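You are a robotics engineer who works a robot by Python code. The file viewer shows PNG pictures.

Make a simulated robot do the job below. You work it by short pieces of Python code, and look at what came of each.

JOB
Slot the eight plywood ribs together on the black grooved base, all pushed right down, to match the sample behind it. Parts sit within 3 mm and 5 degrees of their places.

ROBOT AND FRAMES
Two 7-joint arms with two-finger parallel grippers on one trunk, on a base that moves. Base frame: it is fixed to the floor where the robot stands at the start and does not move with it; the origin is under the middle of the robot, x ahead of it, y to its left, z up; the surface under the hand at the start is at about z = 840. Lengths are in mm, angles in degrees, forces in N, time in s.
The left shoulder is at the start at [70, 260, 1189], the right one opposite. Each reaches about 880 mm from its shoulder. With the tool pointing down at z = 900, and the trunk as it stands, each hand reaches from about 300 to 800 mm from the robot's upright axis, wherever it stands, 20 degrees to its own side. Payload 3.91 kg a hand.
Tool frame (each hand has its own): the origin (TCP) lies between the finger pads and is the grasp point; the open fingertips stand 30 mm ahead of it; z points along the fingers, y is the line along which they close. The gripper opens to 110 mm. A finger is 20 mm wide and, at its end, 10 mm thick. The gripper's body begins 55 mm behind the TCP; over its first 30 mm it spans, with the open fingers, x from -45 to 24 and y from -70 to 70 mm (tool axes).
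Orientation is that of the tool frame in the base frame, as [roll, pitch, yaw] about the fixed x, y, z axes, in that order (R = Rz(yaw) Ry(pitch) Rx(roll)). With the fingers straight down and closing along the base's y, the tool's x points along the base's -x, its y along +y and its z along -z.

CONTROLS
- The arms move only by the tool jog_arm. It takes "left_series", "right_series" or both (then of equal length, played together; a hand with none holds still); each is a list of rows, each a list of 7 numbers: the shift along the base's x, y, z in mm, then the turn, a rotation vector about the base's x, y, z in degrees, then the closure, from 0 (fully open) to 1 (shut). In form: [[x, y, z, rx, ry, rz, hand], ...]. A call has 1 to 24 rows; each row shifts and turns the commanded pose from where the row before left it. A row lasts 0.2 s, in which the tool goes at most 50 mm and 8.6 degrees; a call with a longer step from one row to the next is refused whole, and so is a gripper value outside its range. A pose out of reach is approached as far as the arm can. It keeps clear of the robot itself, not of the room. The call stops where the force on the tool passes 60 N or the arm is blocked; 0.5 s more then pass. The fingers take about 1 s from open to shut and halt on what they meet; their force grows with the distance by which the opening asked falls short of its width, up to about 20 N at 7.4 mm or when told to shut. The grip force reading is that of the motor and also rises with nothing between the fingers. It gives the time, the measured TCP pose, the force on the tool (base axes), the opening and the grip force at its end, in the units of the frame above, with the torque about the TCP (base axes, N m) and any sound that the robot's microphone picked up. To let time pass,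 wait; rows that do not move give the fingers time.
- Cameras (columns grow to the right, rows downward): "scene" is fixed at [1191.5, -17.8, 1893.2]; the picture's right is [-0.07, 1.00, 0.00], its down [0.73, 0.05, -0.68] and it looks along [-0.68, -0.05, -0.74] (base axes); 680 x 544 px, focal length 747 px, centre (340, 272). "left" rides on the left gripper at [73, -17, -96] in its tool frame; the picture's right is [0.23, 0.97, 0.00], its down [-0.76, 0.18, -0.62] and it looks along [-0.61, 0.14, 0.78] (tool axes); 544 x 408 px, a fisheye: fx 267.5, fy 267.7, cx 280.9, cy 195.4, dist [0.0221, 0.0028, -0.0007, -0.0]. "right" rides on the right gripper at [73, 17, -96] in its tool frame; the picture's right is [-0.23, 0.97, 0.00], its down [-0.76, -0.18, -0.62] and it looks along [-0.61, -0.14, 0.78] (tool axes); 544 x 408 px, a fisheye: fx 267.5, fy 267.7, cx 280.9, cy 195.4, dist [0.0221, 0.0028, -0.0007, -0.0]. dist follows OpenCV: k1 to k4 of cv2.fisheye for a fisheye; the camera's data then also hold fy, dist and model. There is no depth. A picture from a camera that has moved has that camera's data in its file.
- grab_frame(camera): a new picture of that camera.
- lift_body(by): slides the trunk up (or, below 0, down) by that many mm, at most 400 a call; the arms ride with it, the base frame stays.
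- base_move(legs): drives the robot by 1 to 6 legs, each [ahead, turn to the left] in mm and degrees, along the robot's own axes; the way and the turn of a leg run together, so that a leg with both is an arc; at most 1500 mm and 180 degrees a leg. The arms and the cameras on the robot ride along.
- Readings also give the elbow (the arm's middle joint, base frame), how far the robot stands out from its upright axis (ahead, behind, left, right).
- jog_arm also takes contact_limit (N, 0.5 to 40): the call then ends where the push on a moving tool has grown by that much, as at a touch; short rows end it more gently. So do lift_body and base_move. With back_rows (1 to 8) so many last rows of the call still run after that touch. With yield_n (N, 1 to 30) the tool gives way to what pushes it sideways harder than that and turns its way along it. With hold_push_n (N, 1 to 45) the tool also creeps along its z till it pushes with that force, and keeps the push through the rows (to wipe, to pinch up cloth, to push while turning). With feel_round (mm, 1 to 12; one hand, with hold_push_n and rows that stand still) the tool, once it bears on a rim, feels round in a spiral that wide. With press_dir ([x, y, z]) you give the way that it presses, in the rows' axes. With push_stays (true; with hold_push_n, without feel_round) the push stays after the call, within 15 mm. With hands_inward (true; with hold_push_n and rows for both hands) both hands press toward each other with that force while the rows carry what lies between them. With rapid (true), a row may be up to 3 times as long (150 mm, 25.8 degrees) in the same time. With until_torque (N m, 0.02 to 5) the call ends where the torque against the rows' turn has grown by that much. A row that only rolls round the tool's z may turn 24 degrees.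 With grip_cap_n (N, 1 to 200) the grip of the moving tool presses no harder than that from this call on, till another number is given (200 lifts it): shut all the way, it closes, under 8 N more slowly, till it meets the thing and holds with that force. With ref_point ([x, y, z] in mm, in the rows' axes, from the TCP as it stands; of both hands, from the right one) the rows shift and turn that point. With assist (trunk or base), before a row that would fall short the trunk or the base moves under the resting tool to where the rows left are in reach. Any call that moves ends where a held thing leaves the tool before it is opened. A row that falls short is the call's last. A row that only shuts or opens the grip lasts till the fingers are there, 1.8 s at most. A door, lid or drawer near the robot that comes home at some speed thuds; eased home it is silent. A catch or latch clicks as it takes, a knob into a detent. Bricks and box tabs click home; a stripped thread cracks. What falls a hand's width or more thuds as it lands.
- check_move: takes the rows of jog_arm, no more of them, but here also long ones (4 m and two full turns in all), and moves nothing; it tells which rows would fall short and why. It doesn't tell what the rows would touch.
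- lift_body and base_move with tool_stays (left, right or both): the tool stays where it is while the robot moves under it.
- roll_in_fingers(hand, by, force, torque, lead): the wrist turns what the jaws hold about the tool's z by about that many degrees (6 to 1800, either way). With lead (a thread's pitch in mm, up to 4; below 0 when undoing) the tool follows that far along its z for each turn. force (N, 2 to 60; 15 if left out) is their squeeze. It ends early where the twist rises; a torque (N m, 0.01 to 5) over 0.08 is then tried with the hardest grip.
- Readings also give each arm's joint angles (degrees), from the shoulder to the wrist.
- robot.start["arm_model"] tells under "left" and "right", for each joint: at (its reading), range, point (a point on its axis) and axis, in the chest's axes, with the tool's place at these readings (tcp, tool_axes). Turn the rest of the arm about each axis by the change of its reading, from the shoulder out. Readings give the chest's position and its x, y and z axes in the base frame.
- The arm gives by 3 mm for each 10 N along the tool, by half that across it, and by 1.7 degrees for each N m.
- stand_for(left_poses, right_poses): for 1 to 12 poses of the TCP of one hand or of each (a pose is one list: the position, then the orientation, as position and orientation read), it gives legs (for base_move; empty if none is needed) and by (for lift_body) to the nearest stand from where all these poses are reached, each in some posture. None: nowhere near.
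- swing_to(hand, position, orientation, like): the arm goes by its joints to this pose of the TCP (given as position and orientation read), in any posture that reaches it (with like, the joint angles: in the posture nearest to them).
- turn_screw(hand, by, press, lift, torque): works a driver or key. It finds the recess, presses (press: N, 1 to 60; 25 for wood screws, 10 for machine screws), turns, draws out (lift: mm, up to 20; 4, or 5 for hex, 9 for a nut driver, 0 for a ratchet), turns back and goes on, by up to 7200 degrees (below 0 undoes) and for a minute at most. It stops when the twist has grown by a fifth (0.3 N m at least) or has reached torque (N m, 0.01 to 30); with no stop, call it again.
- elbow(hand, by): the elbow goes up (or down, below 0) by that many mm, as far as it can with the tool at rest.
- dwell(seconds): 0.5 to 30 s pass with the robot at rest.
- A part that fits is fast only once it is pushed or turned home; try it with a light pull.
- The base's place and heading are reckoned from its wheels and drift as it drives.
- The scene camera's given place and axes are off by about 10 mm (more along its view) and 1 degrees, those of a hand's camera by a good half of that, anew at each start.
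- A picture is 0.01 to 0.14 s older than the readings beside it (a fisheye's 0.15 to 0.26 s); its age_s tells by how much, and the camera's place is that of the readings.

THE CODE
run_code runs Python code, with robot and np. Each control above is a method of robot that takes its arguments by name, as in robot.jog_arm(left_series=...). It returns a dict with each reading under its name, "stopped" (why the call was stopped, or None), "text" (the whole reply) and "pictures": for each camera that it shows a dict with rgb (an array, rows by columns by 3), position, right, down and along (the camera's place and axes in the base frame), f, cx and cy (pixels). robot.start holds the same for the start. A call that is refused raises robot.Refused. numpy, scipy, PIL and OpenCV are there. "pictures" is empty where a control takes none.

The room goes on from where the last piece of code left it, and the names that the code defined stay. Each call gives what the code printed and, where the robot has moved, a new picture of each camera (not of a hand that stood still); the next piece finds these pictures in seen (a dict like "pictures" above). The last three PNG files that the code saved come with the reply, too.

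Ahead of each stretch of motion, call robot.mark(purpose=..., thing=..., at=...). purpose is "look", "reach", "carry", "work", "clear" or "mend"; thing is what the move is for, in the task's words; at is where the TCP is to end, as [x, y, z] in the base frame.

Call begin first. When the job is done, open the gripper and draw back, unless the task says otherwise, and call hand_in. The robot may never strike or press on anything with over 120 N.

Request:
begin()

```text
The code runs in /workdir/runs/start0.
time_s: 0.0
left_position: [373.6, 100.0, 1162.1]
left_orientation: [-179.9, 0.0, -180.0]
left_wrist_force: [1.1, 0.0, 0.2]
left_wrist_torque: [-0.03, 0.02, -0.01]
left_grip_width: 109.9
left_finger_force: 0.1
left_joint angles: [127.0, 17.8, -84.4, 122.4, -83.6, 38.5, -161.3]
left_elbow: [364.9, 346.8, 1415.5]
right_position: [514.7, -331.1, 1181.5]
right_orientation: [180.0, 0.0, -180.0]
right_wrist_force: [0.2, 0.0, 0.3]
right_wrist_torque: [0.0, 0.0, -0.02]
right_grip_width: 110.0
right_finger_force: 0.1
right_joint angles: [140.2, 33.1, -126.7, 93.5, -83.6, 39.8, 139.0]
right_elbow: [297.7, -449.0, 1430.2]
trunk travel left (down, up): [-699.0, 241.0]
robot x, y, heading: [-2.8, 2.4, -0.0]
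stands out: [569.0, 284.0, 411.0, 529.0]
chest position: [0.0, -0.9, 1188.9]
chest axes: [[1.0, 0.0, -0.0002], [0.0, 1.0, 0.0001], [0.0002, -0.0001, 1.0]]
at 0 s; pictures: scene, right, left
```

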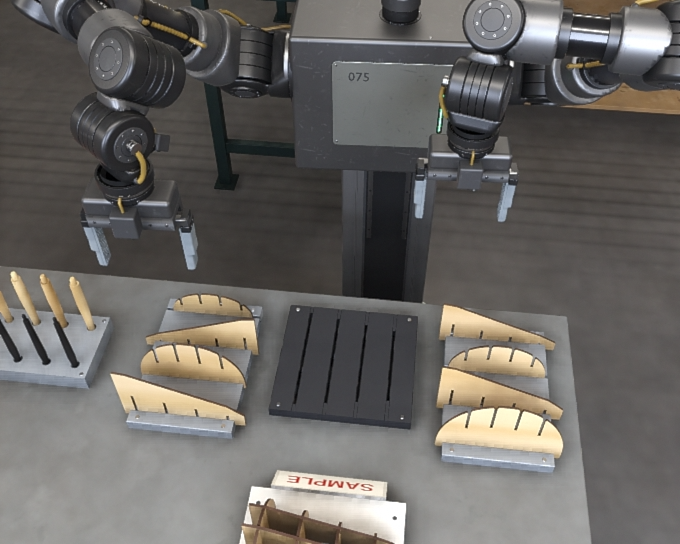

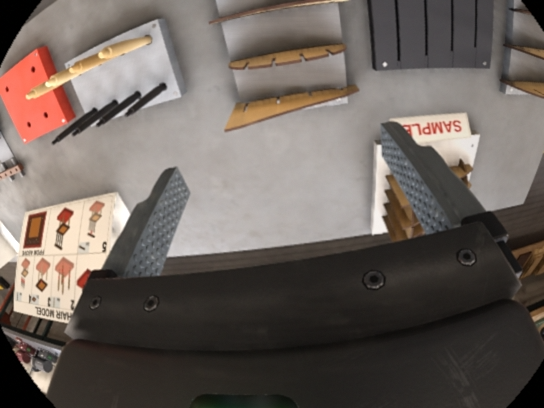

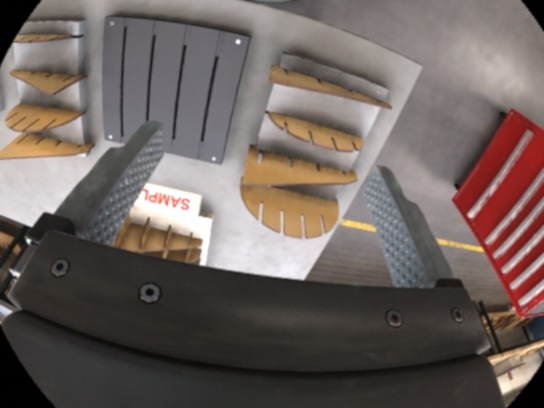

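```python
import cv2, json
from PIL import Image
print(robot.start.keys())
P0=robot.start['pictures']
for k,v in P0.items():
    print(k,{a:(b if a!='rgb' else b.shape) for a,b in v.items()})
def crop(pic,box,s,name):
    im=Image.fromarray(pic['rgb'] if isinstance(pic,dict) else pic).crop(box)
    im=im.resize((int(im.width*s),int(im.height*s)),Image.BICUBIC); im.save(name)
crop(P0['scene'],(90,270,290,460),5,'a.png')
crop(P0['scene'],(410,280,590,490),5,'b.png')
crop(P0['scene'],(220,290,440,544),4,'c.png')
print(robot.start['arm_model'])
```

```text
dict_keys(['stopped', 'text', 'time_s', 'left_position', 'left_orientation', 'left_wrist_force', 'left_wrist_torque', 'left_grip_width', 'left_finger_force', 'left_joint angles', 'left_elbow', 'right_position', 'right_orientation', 'right_wrist_force', 'right_wrist_torque', 'right_grip_width', 'right_finger_force', 'right_joint angles', 'right_elbow', 'trunk travel left (down, up)', 'robot x, y, heading', 'stands out', 'chest position', 'chest axes', 'pictures', 'arm_model'])
scene {'position': array([1191.5,  -17.8, 1893.2]), 'right': array([-0.0686,  0.9976,  0.    ]), 'down': array([ 0.7341,  0.0504, -0.6772]), 'along': array([-0.6756, -0.0464, -0.7358]), 'f': 747.3, 'cx': 340.0, 'cy': 272.0, 'age_s': 0.101, 'rgb': (544, 680, 3)}
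right {'position': array([ 441.3, -313.7, 1276.8]), 'right': array([ 2.288e-01,  9.735e-01, -5.000e-04]), 'down': array([ 0.7616, -0.1787,  0.6229]), 'along': array([ 0.6064, -0.1429, -0.7823]), 'f': 267.5, 'cx': 280.9, 'cy': 195.4, 'fy': 267.7, 'dist': array([ 0.0221,  0.0028, -0.0007, -0.    ]), 'model': 'fisheye', 'age_s': 0.211, 'rgb': (408, 544, 3)}
left {'position': array([ 300.4,   83.6, 1257.4]), 'right': array([-2.300e-01,  9.732e-01,  2.000e-04]), 'down': array([0.7612, 0.1797, 0.6231]), 'along': array([ 0.6063,  0.1434, -0.7821]), 'f': 267.5, 'cx': 280.9, 'cy': 195.4, 'fy': 267.7, 'dist': array([ 0.0221,  0.0028, -0.0007, -0.    ]), 'model': 'fisheye', 'age_s': 0.163, 'rgb': (408, 544, 3)}
{'left': {'at': [126.95, 17.81, -84.42, 122.41, -83.65, 38.52, -161.34], 'range': [[-66.0, 170.0], [-23.0, 147.0], [-147.0, 147.0], [2.0, 144.0], [-84.0, 84.0], [-115.0, 115.0], [-172.0, 172.0]], 'point': [[69.8, 187.9, 0.1], [69.8, 260.3, 0.1], [156.2, 295.0, 65.0], [363.4, 346.6, 224.8], [327.9, 115.2, 224.0], [373.7, 99.8, 163.4], [373.7, 99.8, 108.4]], 'axis': [[0.0, -1.0, 0.0001], [-0.6013, 0.0001, 0.799], [-0.7607, -0.3059, -0.5725], [0.6222, -0.0927, -0.7773], [-0.7412, 0.2497, -0.6231], [0.3191, 0.9477, 0.0001], [-0.0004, 0.0001, 1.0]], 'slides': [False, False, False, False, False, False, False], 'tcp': [373.8, 99.8, -26.6], 'tool_axes': [[-1.0, -0.0009, -0.0004], [-0.0009, 1.0, -0.0001], [0.0004, -0.0001, -1.0]]}, 'right': {'at': [140.21, 33.11, -126.72, 93.48, -83.65, 39.77, 139.01], 'range': [[-66.0, 170.0], [-23.0, 147.0], [-147.0, 147.0], [2.0, 144.0], [-84.0, 84.0], [-115.0, 115.0], [-172.0, 172.0]], 'point': [[69.8, -187.7, 0.1], [69.8, -260.0, 0.1], [130.6, -322.0, 73.2], [295.5, -445.9, 242.3], [477.3, -298.3, 242.4], [514.7, -330.9, 182.8], [514.7, -330.9,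 127.8]], 'axis': [[0.0, -1.0, 0.0001], [0.7685, -0.0001, -0.6398], [0.5359, -0.5462, 0.6438], [-0.4071, 0.5008, 0.7638], [0.5799, -0.5044, 0.6398], [0.6563, 0.7545, -0.0001], [0.0, -0.0001, -1.0]], 'slides': [False, False, False, False, False, False, False], 'tcp': [514.7, -330.9, -7.2], 'tool_axes': [[-1.0, 0.0006, 0.0], [0.0006, 1.0, -0.0001], [0.0, -0.0001, -1.0]]}}
at 0 s; pictures: a.png, b.png, c.png
```

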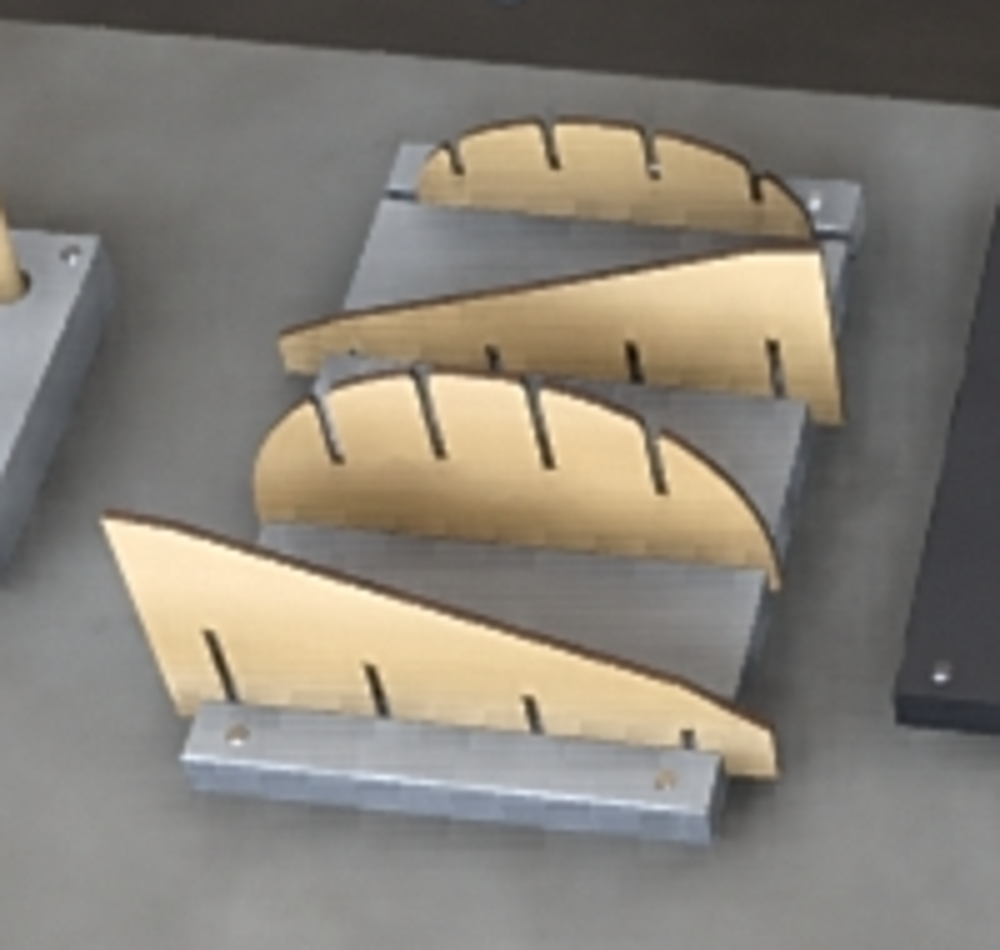

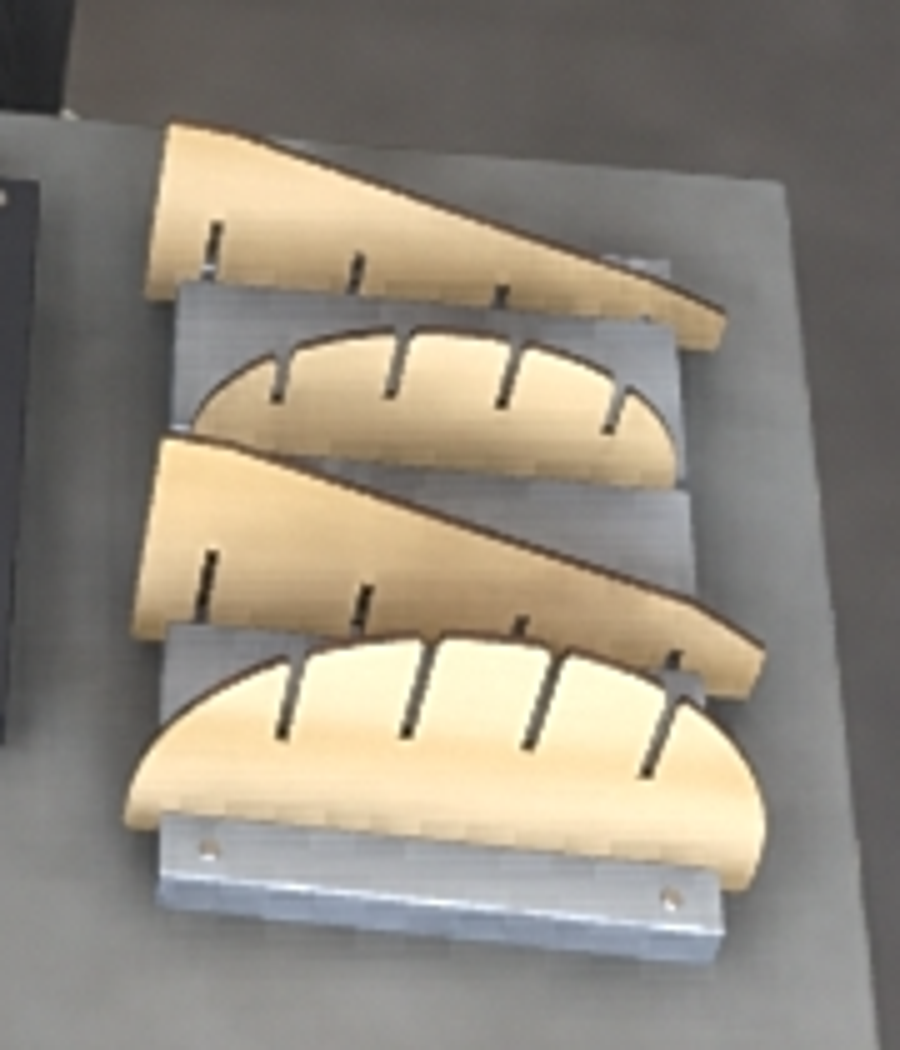

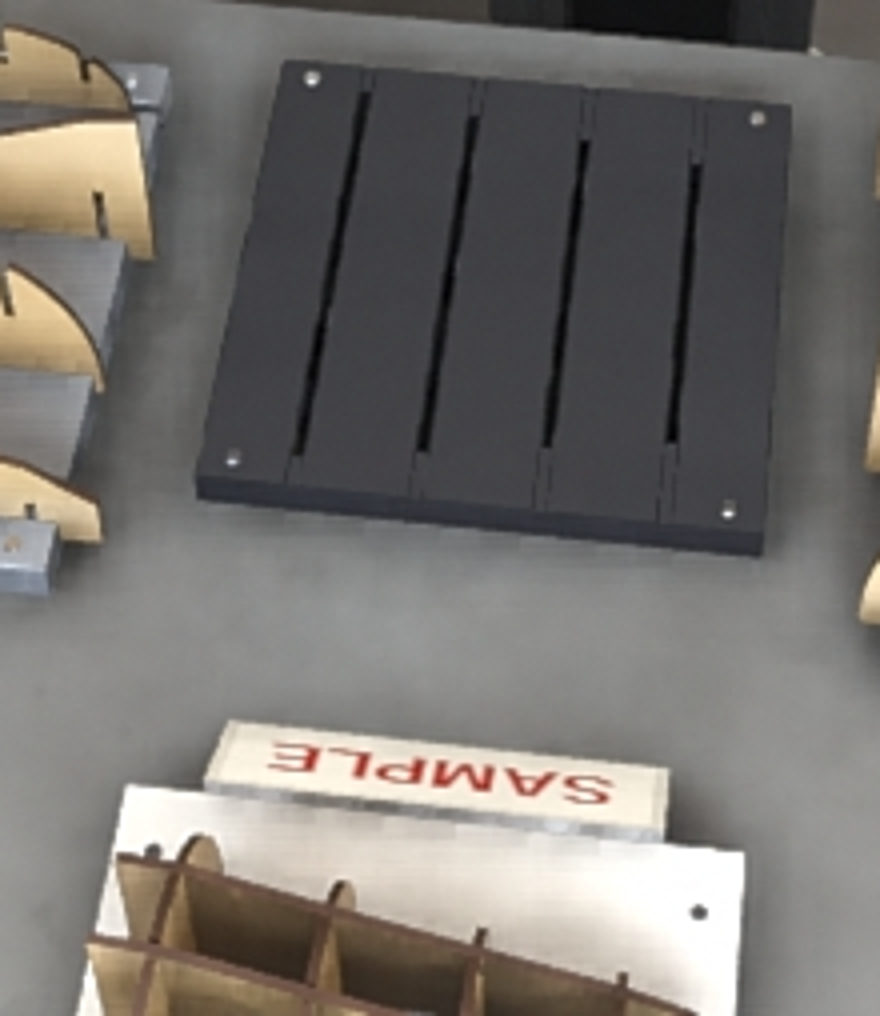

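```python
crop(P0['right'],(190,0,544,260),3.5,'a.png')
crop(P0['left'],(0,0,272,280),4,'b.png')
crop(P0['left'],(220,30,420,260),5,'c.png')
def ray(pic,u,v):
    if pic.get('model')=='fisheye':
        K=np.array([[pic['f'],0,pic['cx']],[0,pic['fy'],pic['cy']],[0,0,1]])
        xd=(u-pic['cx'])/pic['f']; yd=(v-pic['cy'])/pic['fy']
        td=np.hypot(xd,yd); t=td; k=pic['dist']
        for _ in range(10):
            t=td/(1+k[0]*t**2+k[1]*t**4+k[2]*t**6+k[3]*t**8)
        s=np.sin(t)/max(td,1e-9)
        d=np.array([xd*s,yd*s,np.cos(t)])
    else:
        d=np.array([(u-pic['cx'])/pic['f'],(v-pic['cy'])/pic['f'],1.]); d/=np.linalg.norm(d)
    R=np.array([pic['right'],pic['down'],pic['along']]).T
    return np.array(pic['position'],float),R@d
def onz(pic,u,v,z):
    o,d=ray(pic,u,v); return o+d*(z-o[2])/d[2]
def onplane(pic,u,v,p,n):
    o,d=ray(pic,u,v); return o+d*np.dot(np.array(p)-o,n)/np.dot(d,n)
def proj(pic,P):
    P=np.atleast_2d(np.array(P,float))
    R=np.array([pic['right'],pic['down'],pic['along']])
    c=(P-pic['position'])@R.T
    if pic.get('model')=='fisheye':
        r=np.hypot(c[:,0],c[:,1]); t=np.arctan2(r,c[:,2]); k=pic['dist']
        td=t*(1+k[0]*t**2+k[1]*t**4+k[2]*t**6+k[3]*t**8)
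        s=td/np.maximum(r,1e-9)
        return np.c_[pic['cx']+pic['f']*c[:,0]*s,pic['cy']+pic['fy']*c[:,1]*s]
    return np.c_[pic['cx']+pic['f']*c[:,0]/c[:,2],pic['cy']+pic['f']*c[:,1]/c[:,2]]
def tri(obs):
    A=np.zeros((3,3));b=np.zeros(3)
    rs=[ray(*o) for o in obs]
    for o,d in rs:
        M=np.eye(3)-np.outer(d,d);A+=M;b+=M@o
    p=np.linalg.solve(A,b)
    return p,[round(float(np.linalg.norm(np.cross(p-o,d))),1) for o,d in rs]
np.set_printoptions(precision=1,suppress=True,linewidth=160)
S=P0['scene']
for n,(u,v) in dict(a=(312,78),b=(757,119),c=(233,458),d=(728,510)).items():
    print(n,onz(S,220+u/4,290+v/4,855))
```

```text
a [ 335.2 -152.6  855. ]
b [345.2  47.9 855. ]
c [ 536.7 -163.2  855. ]
d [547.3  37.5 855. ]
at 0 s; pictures: a.png, b.png, c.png
```

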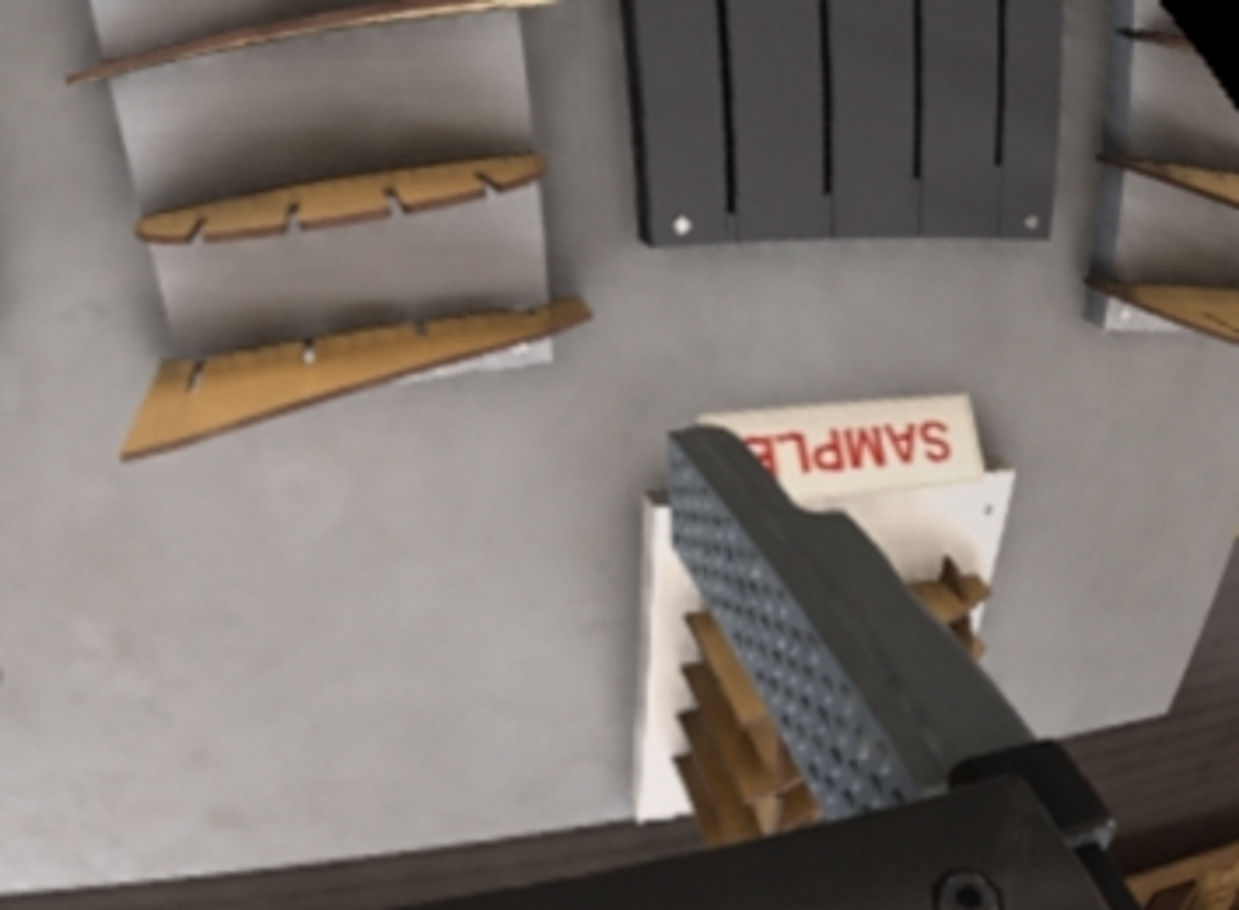

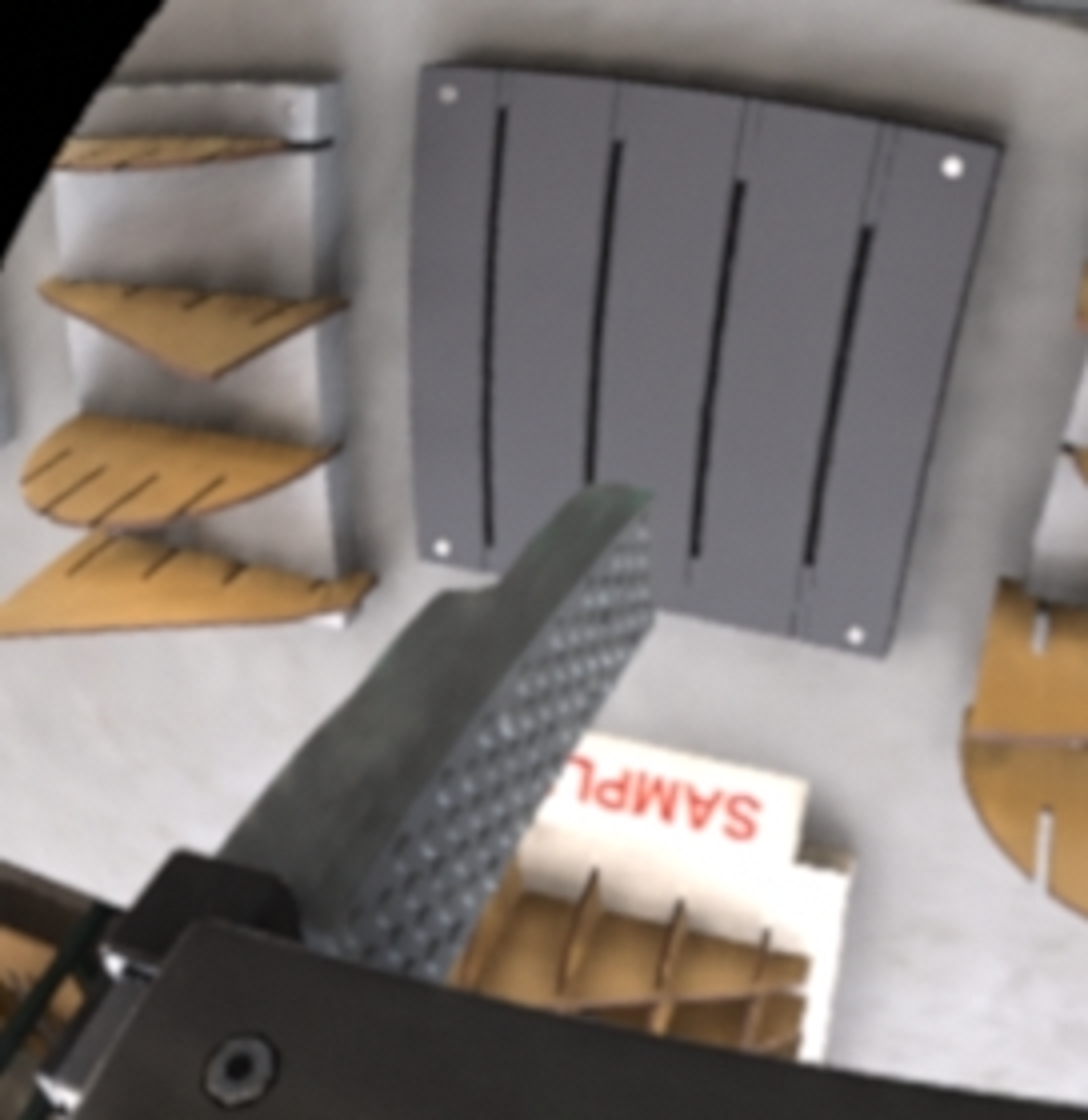

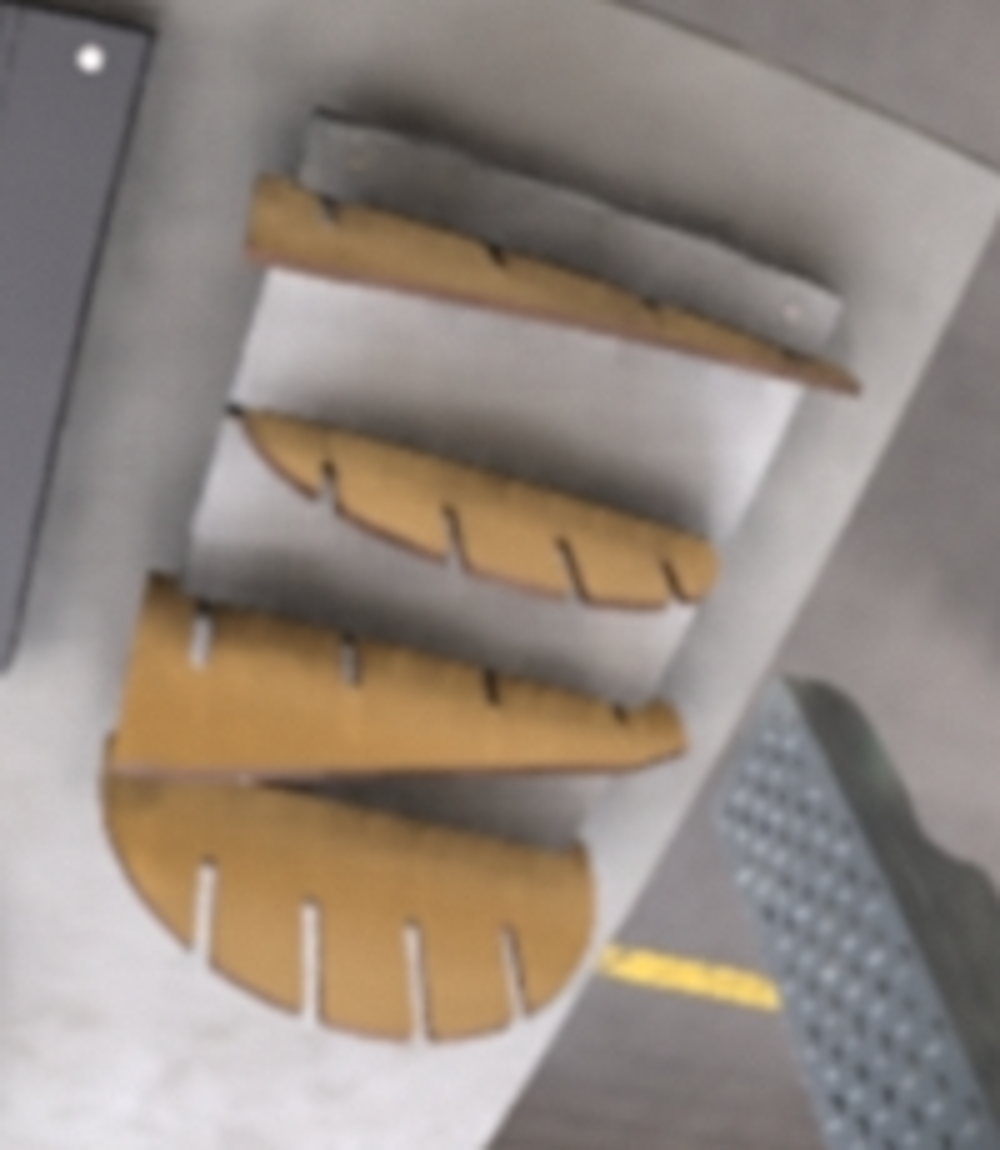

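```python
L0=P0['left'];R0=P0['right']
sb=dict(a=(312,78),b=(757,119),c=(233,458),d=(728,510))
lb=dict(a=(447,93),b=(952,166),c=(442,547),d=(855,635))
rb=dict(c=(682,224),d=(1031,221))
for n in sb:
    o=[(S,220+sb[n][0]/4,290+sb[n][1]/4),(L0,lb[n][0]/4,lb[n][1]/4)]
    print(n,tri(o), 'L on 855',onz(*o[1],855))
    if n in rb:
        r=(R0,190+rb[n][0]/3.5,rb[n][1]/3.5)
        print('  SR',tri([o[0],r]),'LR',tri([o[1],r]),'R on 855',onz(*r,855))
print('left rack',onz(S,410+209/5,280+850/5,860),onz(S,410+672/5,280+898/5,860),onz(L0,220+357/5,30+160/5,860),onz(L0,220+793/5,30+311/5,860))
print('right rack',onz(S,90+237/5,270+735/5,860),onz(S,90+666/5,270+779/5,860),onz(S,90+815/5,270+202/5,860),onz(R0,190+520/3.5,350/3.5,860))
def avg(cam,n=8):
    fr=[robot.grab_frame(camera=cam) for _ in range(n)]
    p=dict(fr[0]['pictures'][cam]); st=np.array([f['pictures'][cam]['rgb'] for f in fr],float)
    p['rgbf']=st.mean(0); p['rgb']=np.clip(st.mean(0).round(),0,255).astype(np.uint8); p['sd']=st.std(0).mean()
    p['reading']={k:v for k,v in fr[-1].items() if k!='pictures'}
    return p
Sa=avg('scene',4); print(Sa['sd'],Sa['reading'])
crop(Sa,(220,455,440,544),5,'a.png')
```

```text
a (array([ 343.6, -156. ,  871.7]), [6.6, 6.6]) L on 855 [ 342.8 -173.7  855. ]
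b (array([352.6,  40.9, 866.3]), [6.5, 6.5]) L on 855 [352.9  33.1 855. ]
c (array([ 541.7, -167.4,  869.1]), [6.8, 6.8]) L on 855 [ 549.4 -184.3  855. ]
  SR (array([ 542.8, -166.3,  860.4]), [4.5, 4.5]) LR (array([ 541.3, -174.2,  869.9]), [1.1, 1.1]) R on 855 [ 546.1 -168.6  855. ]
d (array([552.8,  30.4, 865.9]), [6.6, 6.6]) L on 855 [558.9  22.3 855. ]
  SR (array([554. ,  33.9, 859.4]), [4.7, 4.7]) LR (array([553.8,  24. , 864.7]), [1.0, 1.0]) R on 855 [557.5  32.7 855. ]
left rack [603.  114.5 860. ] [609.7 254.9 860. ] [366.  114.7 860. ] [373.4 257.5 860. ]
right rack [ 578.4 -383.7  860. ] [ 584.9 -244.4  860. ] [ 347.  -232.3  860. ] [ 593.5 -253.7  860. ]
0.6058695072329289 {'stopped': None, 'text': 'taken', 'taken': ''}
at 0 s; pictures: a.png
```

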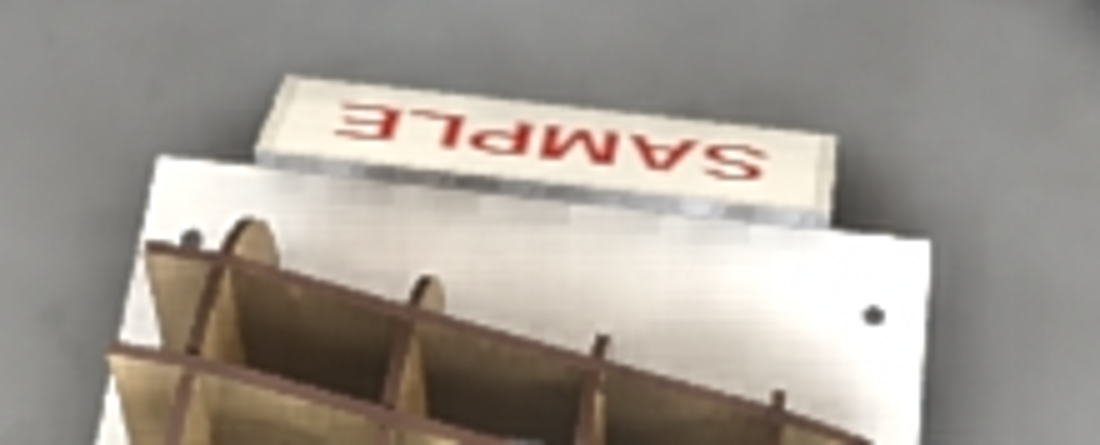

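```python
def rect(pic,o,eu,ev,ur,vr,s=4,key='rgb'):
    us=np.arange(ur[0],ur[1],1/s)+.5/s; vs=np.arange(vr[1],vr[0],-1/s)-.5/s
    U,V=np.meshgrid(us,vs)
    P=np.array(o)+U[...,None]*np.array(eu)+V[...,None]*np.array(ev)
    q=proj(pic,P.reshape(-1,3)).reshape(U.shape+(2,)).astype(np.float32)-0.5
    return cv2.remap(pic[key].astype(np.float32) if key!='rgb' else pic[key],q[...,0],q[...,1],cv2.INTER_CUBIC)
def grid(im,ur,vr,s,step=10,lab=20):
    im=im.copy(); ov=im.copy()
    for u in range(int(np.ceil(ur[0]/step))*step,int(ur[1])+1,step):
        x=int((u-ur[0])*s); cv2.line(ov,(x,0),(x,im.shape[0]),(0,255,255) if u%50 else (255,0,0),1)
    for v in range(int(np.ceil(vr[0]/step))*step,int(vr[1])+1,step):
        y=int((vr[1]-v)*s); cv2.line(ov,(0,y),(im.shape[1],y),(0,255,255) if v%50 else (255,0,0),1)
    im=cv2.addWeighted(im,.72,ov,.28,0)
    for u in range(int(np.ceil(ur[0]/lab))*lab,int(ur[1])+1,lab):
        cv2.putText(im,str(u),(int((u-ur[0])*s)+1,10),0,.35,(255,255,255),1)
    for v in range(int(np.ceil(vr[0]/lab))*lab,int(vr[1])+1,lab):
        cv2.putText(im,str(v),(1,int((vr[1]-v)*s)-1),0,.35,(255,255,255),1)
    return im
lines={'R1':((90,270),(385,199),(850,242)),'R2':((90,270),(325,358),(807,403)),'R3':((90,270),(262,522),(766,571)),'R4':((90,270),(197,703),(722,754)),
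       'L1':((410,280),(180,283),(677,326)),'L2':((410,280),(330,459),(688,490)),'L3':((410,280),(168,625),(703,673)),'L4':((410,280),(162,813),(720,869))}
ims=[]
for n,(o,a,b) in lines.items():
    pa=onz(Sa,o[0]+a[0]/5,o[1]+a[1]/5,860);pb=onz(Sa,o[0]+b[0]/5,o[1]+b[1]/5,860)
    e=(pb-pa)/np.linalg.norm(pb-pa); print(n,pa,pb,np.degrees(np.arctan2(-e[0],e[1])))
    e=np.array([np.sin(np.radians(2.9)),np.cos(np.radians(2.9)),0])
    im=grid(rect(Sa,pb-e*85,e,[0,0,1],(-110,110),(-20,120),3),(-110,110),(-20,120),3)
    cv2.putText(im,n,(30,40),0,1,(255,255,255),2); ims.append(im)
Image.fromarray(np.vstack([np.hstack([ims[0],ims[2]]),np.hstack([ims[5],ims[7]])])).save('a.png')
Image.fromarray(np.vstack([np.hstack([ims[1],ims[3]]),np.hstack([ims[4],ims[6]])])).save('b.png')
e1=np.array([np.cos(np.radians(2.95)),-np.sin(np.radians(2.95)),0]);e2=np.array([np.sin(np.radians(2.95)),np.cos(np.radians(2.95)),0])
im=rect(Sa,[441.1,-57.6,855],e1,e2,(-130,130),(-130,130),4)
Image.fromarray(grid(np.clip(im*2.2,0,255).astype(np.uint8),(-130,130),(-130,130),4)).save('c.png')
```

```text
R1 [ 356.2 -386.5  860. ] [ 364.4 -217.1  860. ] -2.7890213948858755
R2 [ 428.1 -391.1  860. ] [ 435.8 -221.8  860. ] -2.6054456622930284
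R3 [ 497.1 -396.   860. ] [ 504.9 -225.1  860. ] -2.6223521988568104
R4 [ 567.7 -399.5  860. ] [ 574.7 -228.2  860. ] -2.3664866229932535
L1 [382.6 111.6 860. ] [389.6 282.  860. ] -2.3480129211759335
L2 [453.7 159.6 860. ] [458.  277.7 860. ] -2.1273050087725953
L3 [522.5 103.9 860. ] [528.8 274.1 860. ] -2.106879344697947
L4 [591.1 100.3 860. ] [598.7 270.8 860. ] -2.5648817728819435
at 0 s; pictures: a.png, b.png, c.png
```

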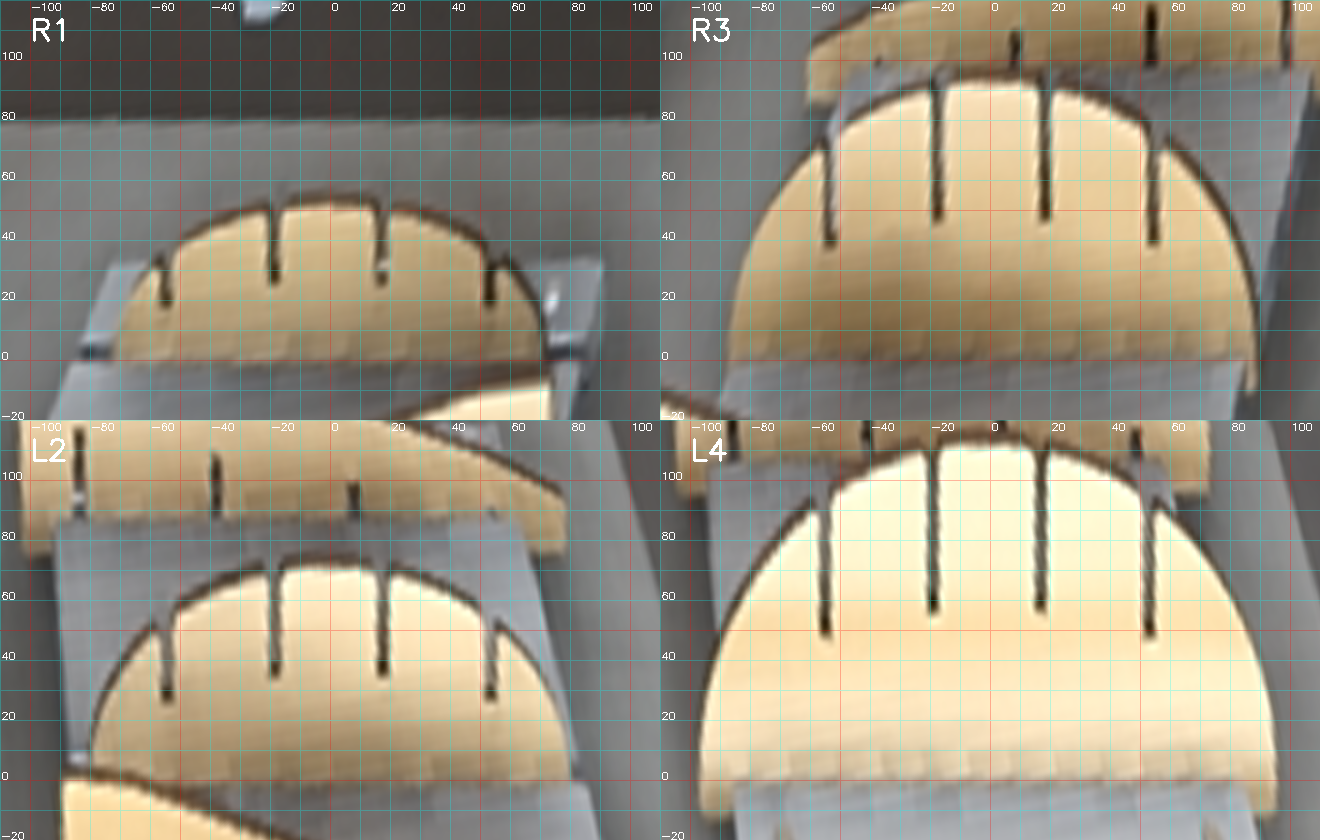

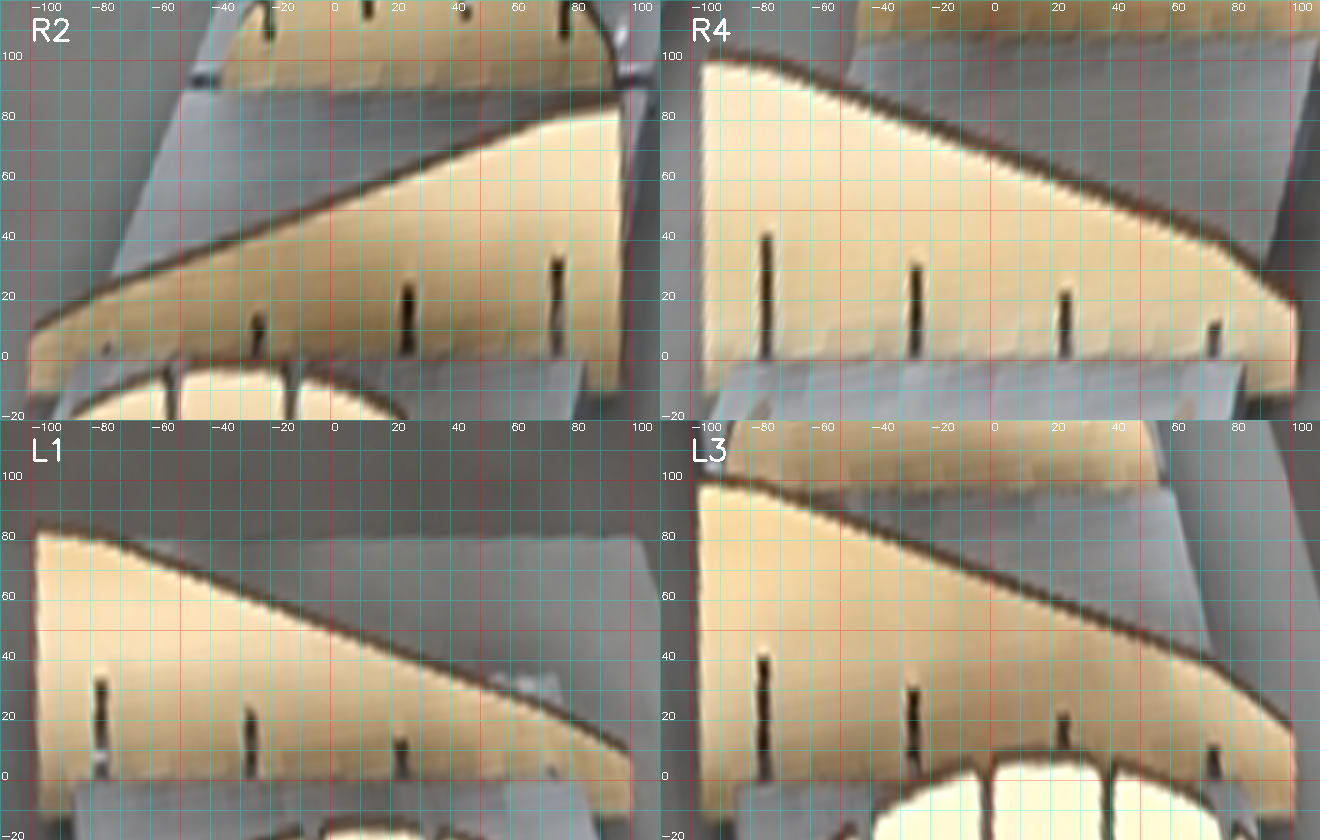

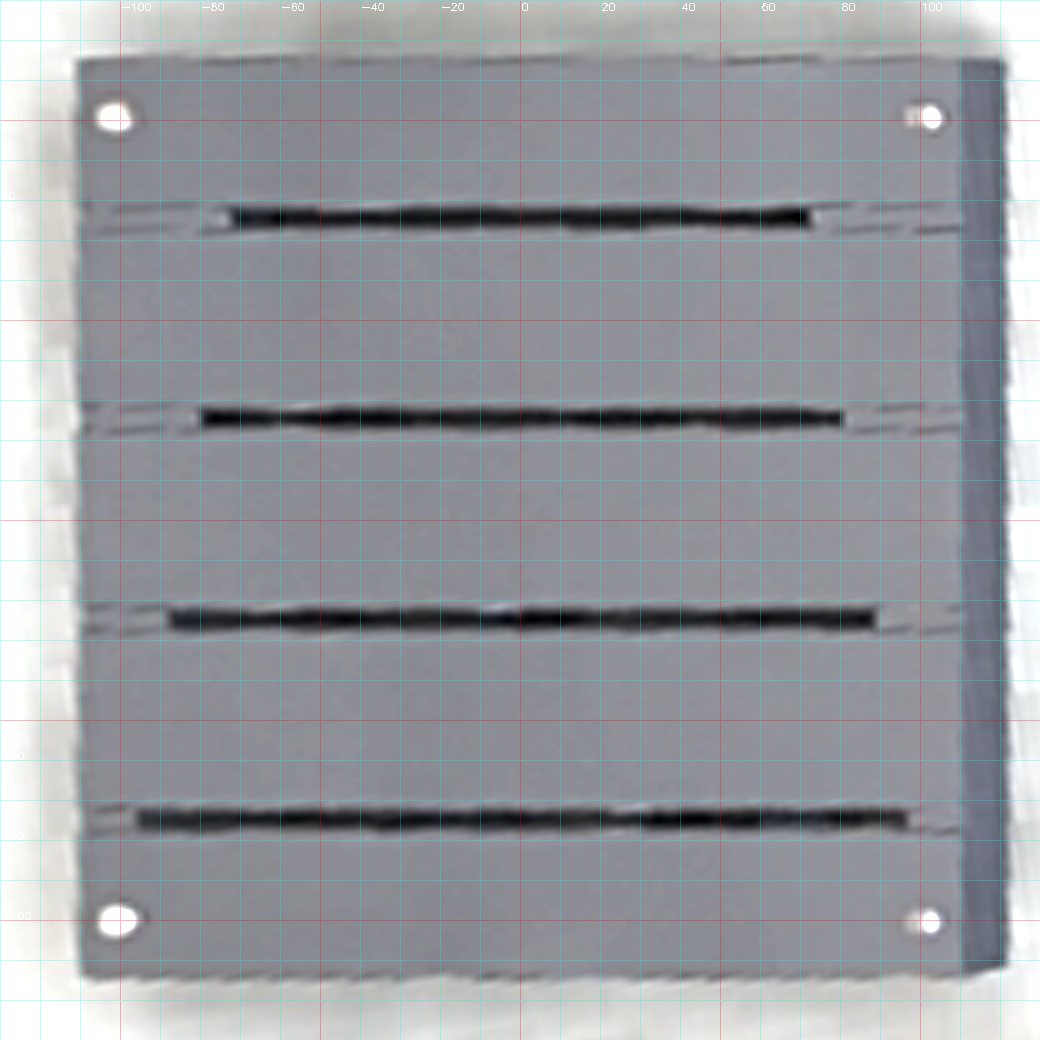

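```python
from scipy.spatial.transform import Rotation as Rot
st=robot.start
def chk(hand,pts):
    p=np.array(st[hand+'_position']);y=0;rows=[]
    for q,yy in pts:
        rows.append([*(np.array(q)-p).tolist(),0,0,yy-y,0.7]);p=np.array(q,float);y=yy
    try:
        r=robot.check_move(**{hand+'_series':rows});print(hand,pts,'\n  ',r['text'])
    except robot.Refused as e: print('ref',e)
for y in (87,-93):
    chk('left',[((603,175,1050),y),((603,175,960),y),((603,175,1060),y),((450,-145,1060),-3),((450,-145,955),-3)])
    chk('right',[((368,-310,1020),y),((368,-310,905),y),((368,-310,1020),y),((453,5,1020),-3),((453,5,900),-3)])
chk('right',[((438,-315,1020),87),((438,-315,905),87),((438,-315,1050),87),((420,-200,1050),177),((395,-65,1050),267),((395,-65,905),267)])
chk('right',[((438,-315,1020),87),((438,-315,905),87),((438,-315,1050),87),((420,-200,1050),-3),((395,-65,1050),-93),((395,-65,905),-93)])
chk('right',[((438,-315,1020),87),((438,-315,905),87),((438,-315,1050),87),((420,-200,1050),-3),((503,-70,1050),-93),((503,-70,905),-93)])
chk('left',[((393,185,1020),87),((393,185,905),87),((393,185,1050),87),((395,-65,1050),87),((395,-65,905),87)])
crop(Sa,(60,150,220,280),6,'a.png');crop(Sa,(395,110,535,235),6,'b.png')
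```

```text
left [((603, 175, 1050), 87), ((603, 175, 960), 87), ((603, 175, 1060), 87), ((450, -145, 1060), -3), ((450, -145, 955), -3)] 
   left hand would fall short: row 4, 5 (row 4: the arm would meet the robot's body; short by 22.0 mm and 5.0 degrees; another posture of the arm reaches the last pose; with assist the robot looks for a place from which the rows are in reach)
right [((368, -310, 1020), 87), ((368, -310, 905), 87), ((368, -310, 1020), 87), ((453, 5, 1020), -3), ((453, 5, 900), -3)] 
   right hand would fall short: row 4, 5 (row 4: joint 5, 7 at its end (1 is at the shoulder); short by 86.0 mm and 24.0 degrees; another posture of the arm reaches the last pose; with assist the robot looks for a place from which the rows are in reach)
left [((603, 175, 1050), -93), ((603, 175, 960), -93), ((603, 175, 1060), -93), ((450, -145, 1060), -3), ((450, -145, 955), -3)] 
   left hand would fall short: row 1, 2, 3, 4, 5 (row 1: joint 3, 7 at its end (1 is at the shoulder); short by 227.0 mm and 79.0 degrees; another posture of the arm reaches the last pose; with assist the robot looks for a place from which the rows are in reach)
right [((368, -310, 1020), -93), ((368, -310, 905), -93), ((368, -310, 1020), -93), ((453, 5, 1020), -3), ((453, 5, 900), -3)] 
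   right hand would fall short: row 1, 2, 3, 4, 5 (row 1: joint 5, 7 at its end (1 is at the shoulder); short by 166.0 mm and 71.0 degrees; another posture of the arm reaches the last pose; with assist the robot looks for a place from which the rows are in reach)
right [((438, -315, 1020), 87), ((438, -315, 905), 87), ((438, -315, 1050), 87), ((420, -200, 1050), 177), ((395, -65, 1050), 267), ((395, -65, 905), 267)] 
   every row is in reach
right [((438, -315, 1020), 87), ((438, -315, 905), 87), ((438, -315, 1050), 87), ((420, -200, 1050), -3), ((395, -65, 1050), -93), ((395, -65, 905), -93)] 
   right hand would fall short: row 4, 5, 6 (row 4: joint 7 at its end (1 is at the shoulder); short by 18.0 mm and 13.0 degrees; another posture of the arm reaches the last pose; with assist the robot looks for a place from which the rows are in reach)
right [((438, -315, 1020), 87), ((438, -315, 905), 87), ((438, -315, 1050), 87), ((420, -200, 1050), -3), ((503, -70, 1050), -93), ((503, -70, 905), -93)] 
   right hand would fall short: row 4, 5, 6 (row 4: joint 7 at its end (1 is at the shoulder); short by 18.0 mm and 13.0 degrees; another posture of the arm reaches the last pose; with assist the robot looks for a place from which the rows are in reach)
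left [((393, 185, 1020), 87), ((393, 185, 905), 87), ((393, 185, 1050), 87), ((395, -65, 1050), 87), ((395, -65, 905), 87)] 
   every row is in reach
at 0 s; pictures: scene, a.png, b.png
```

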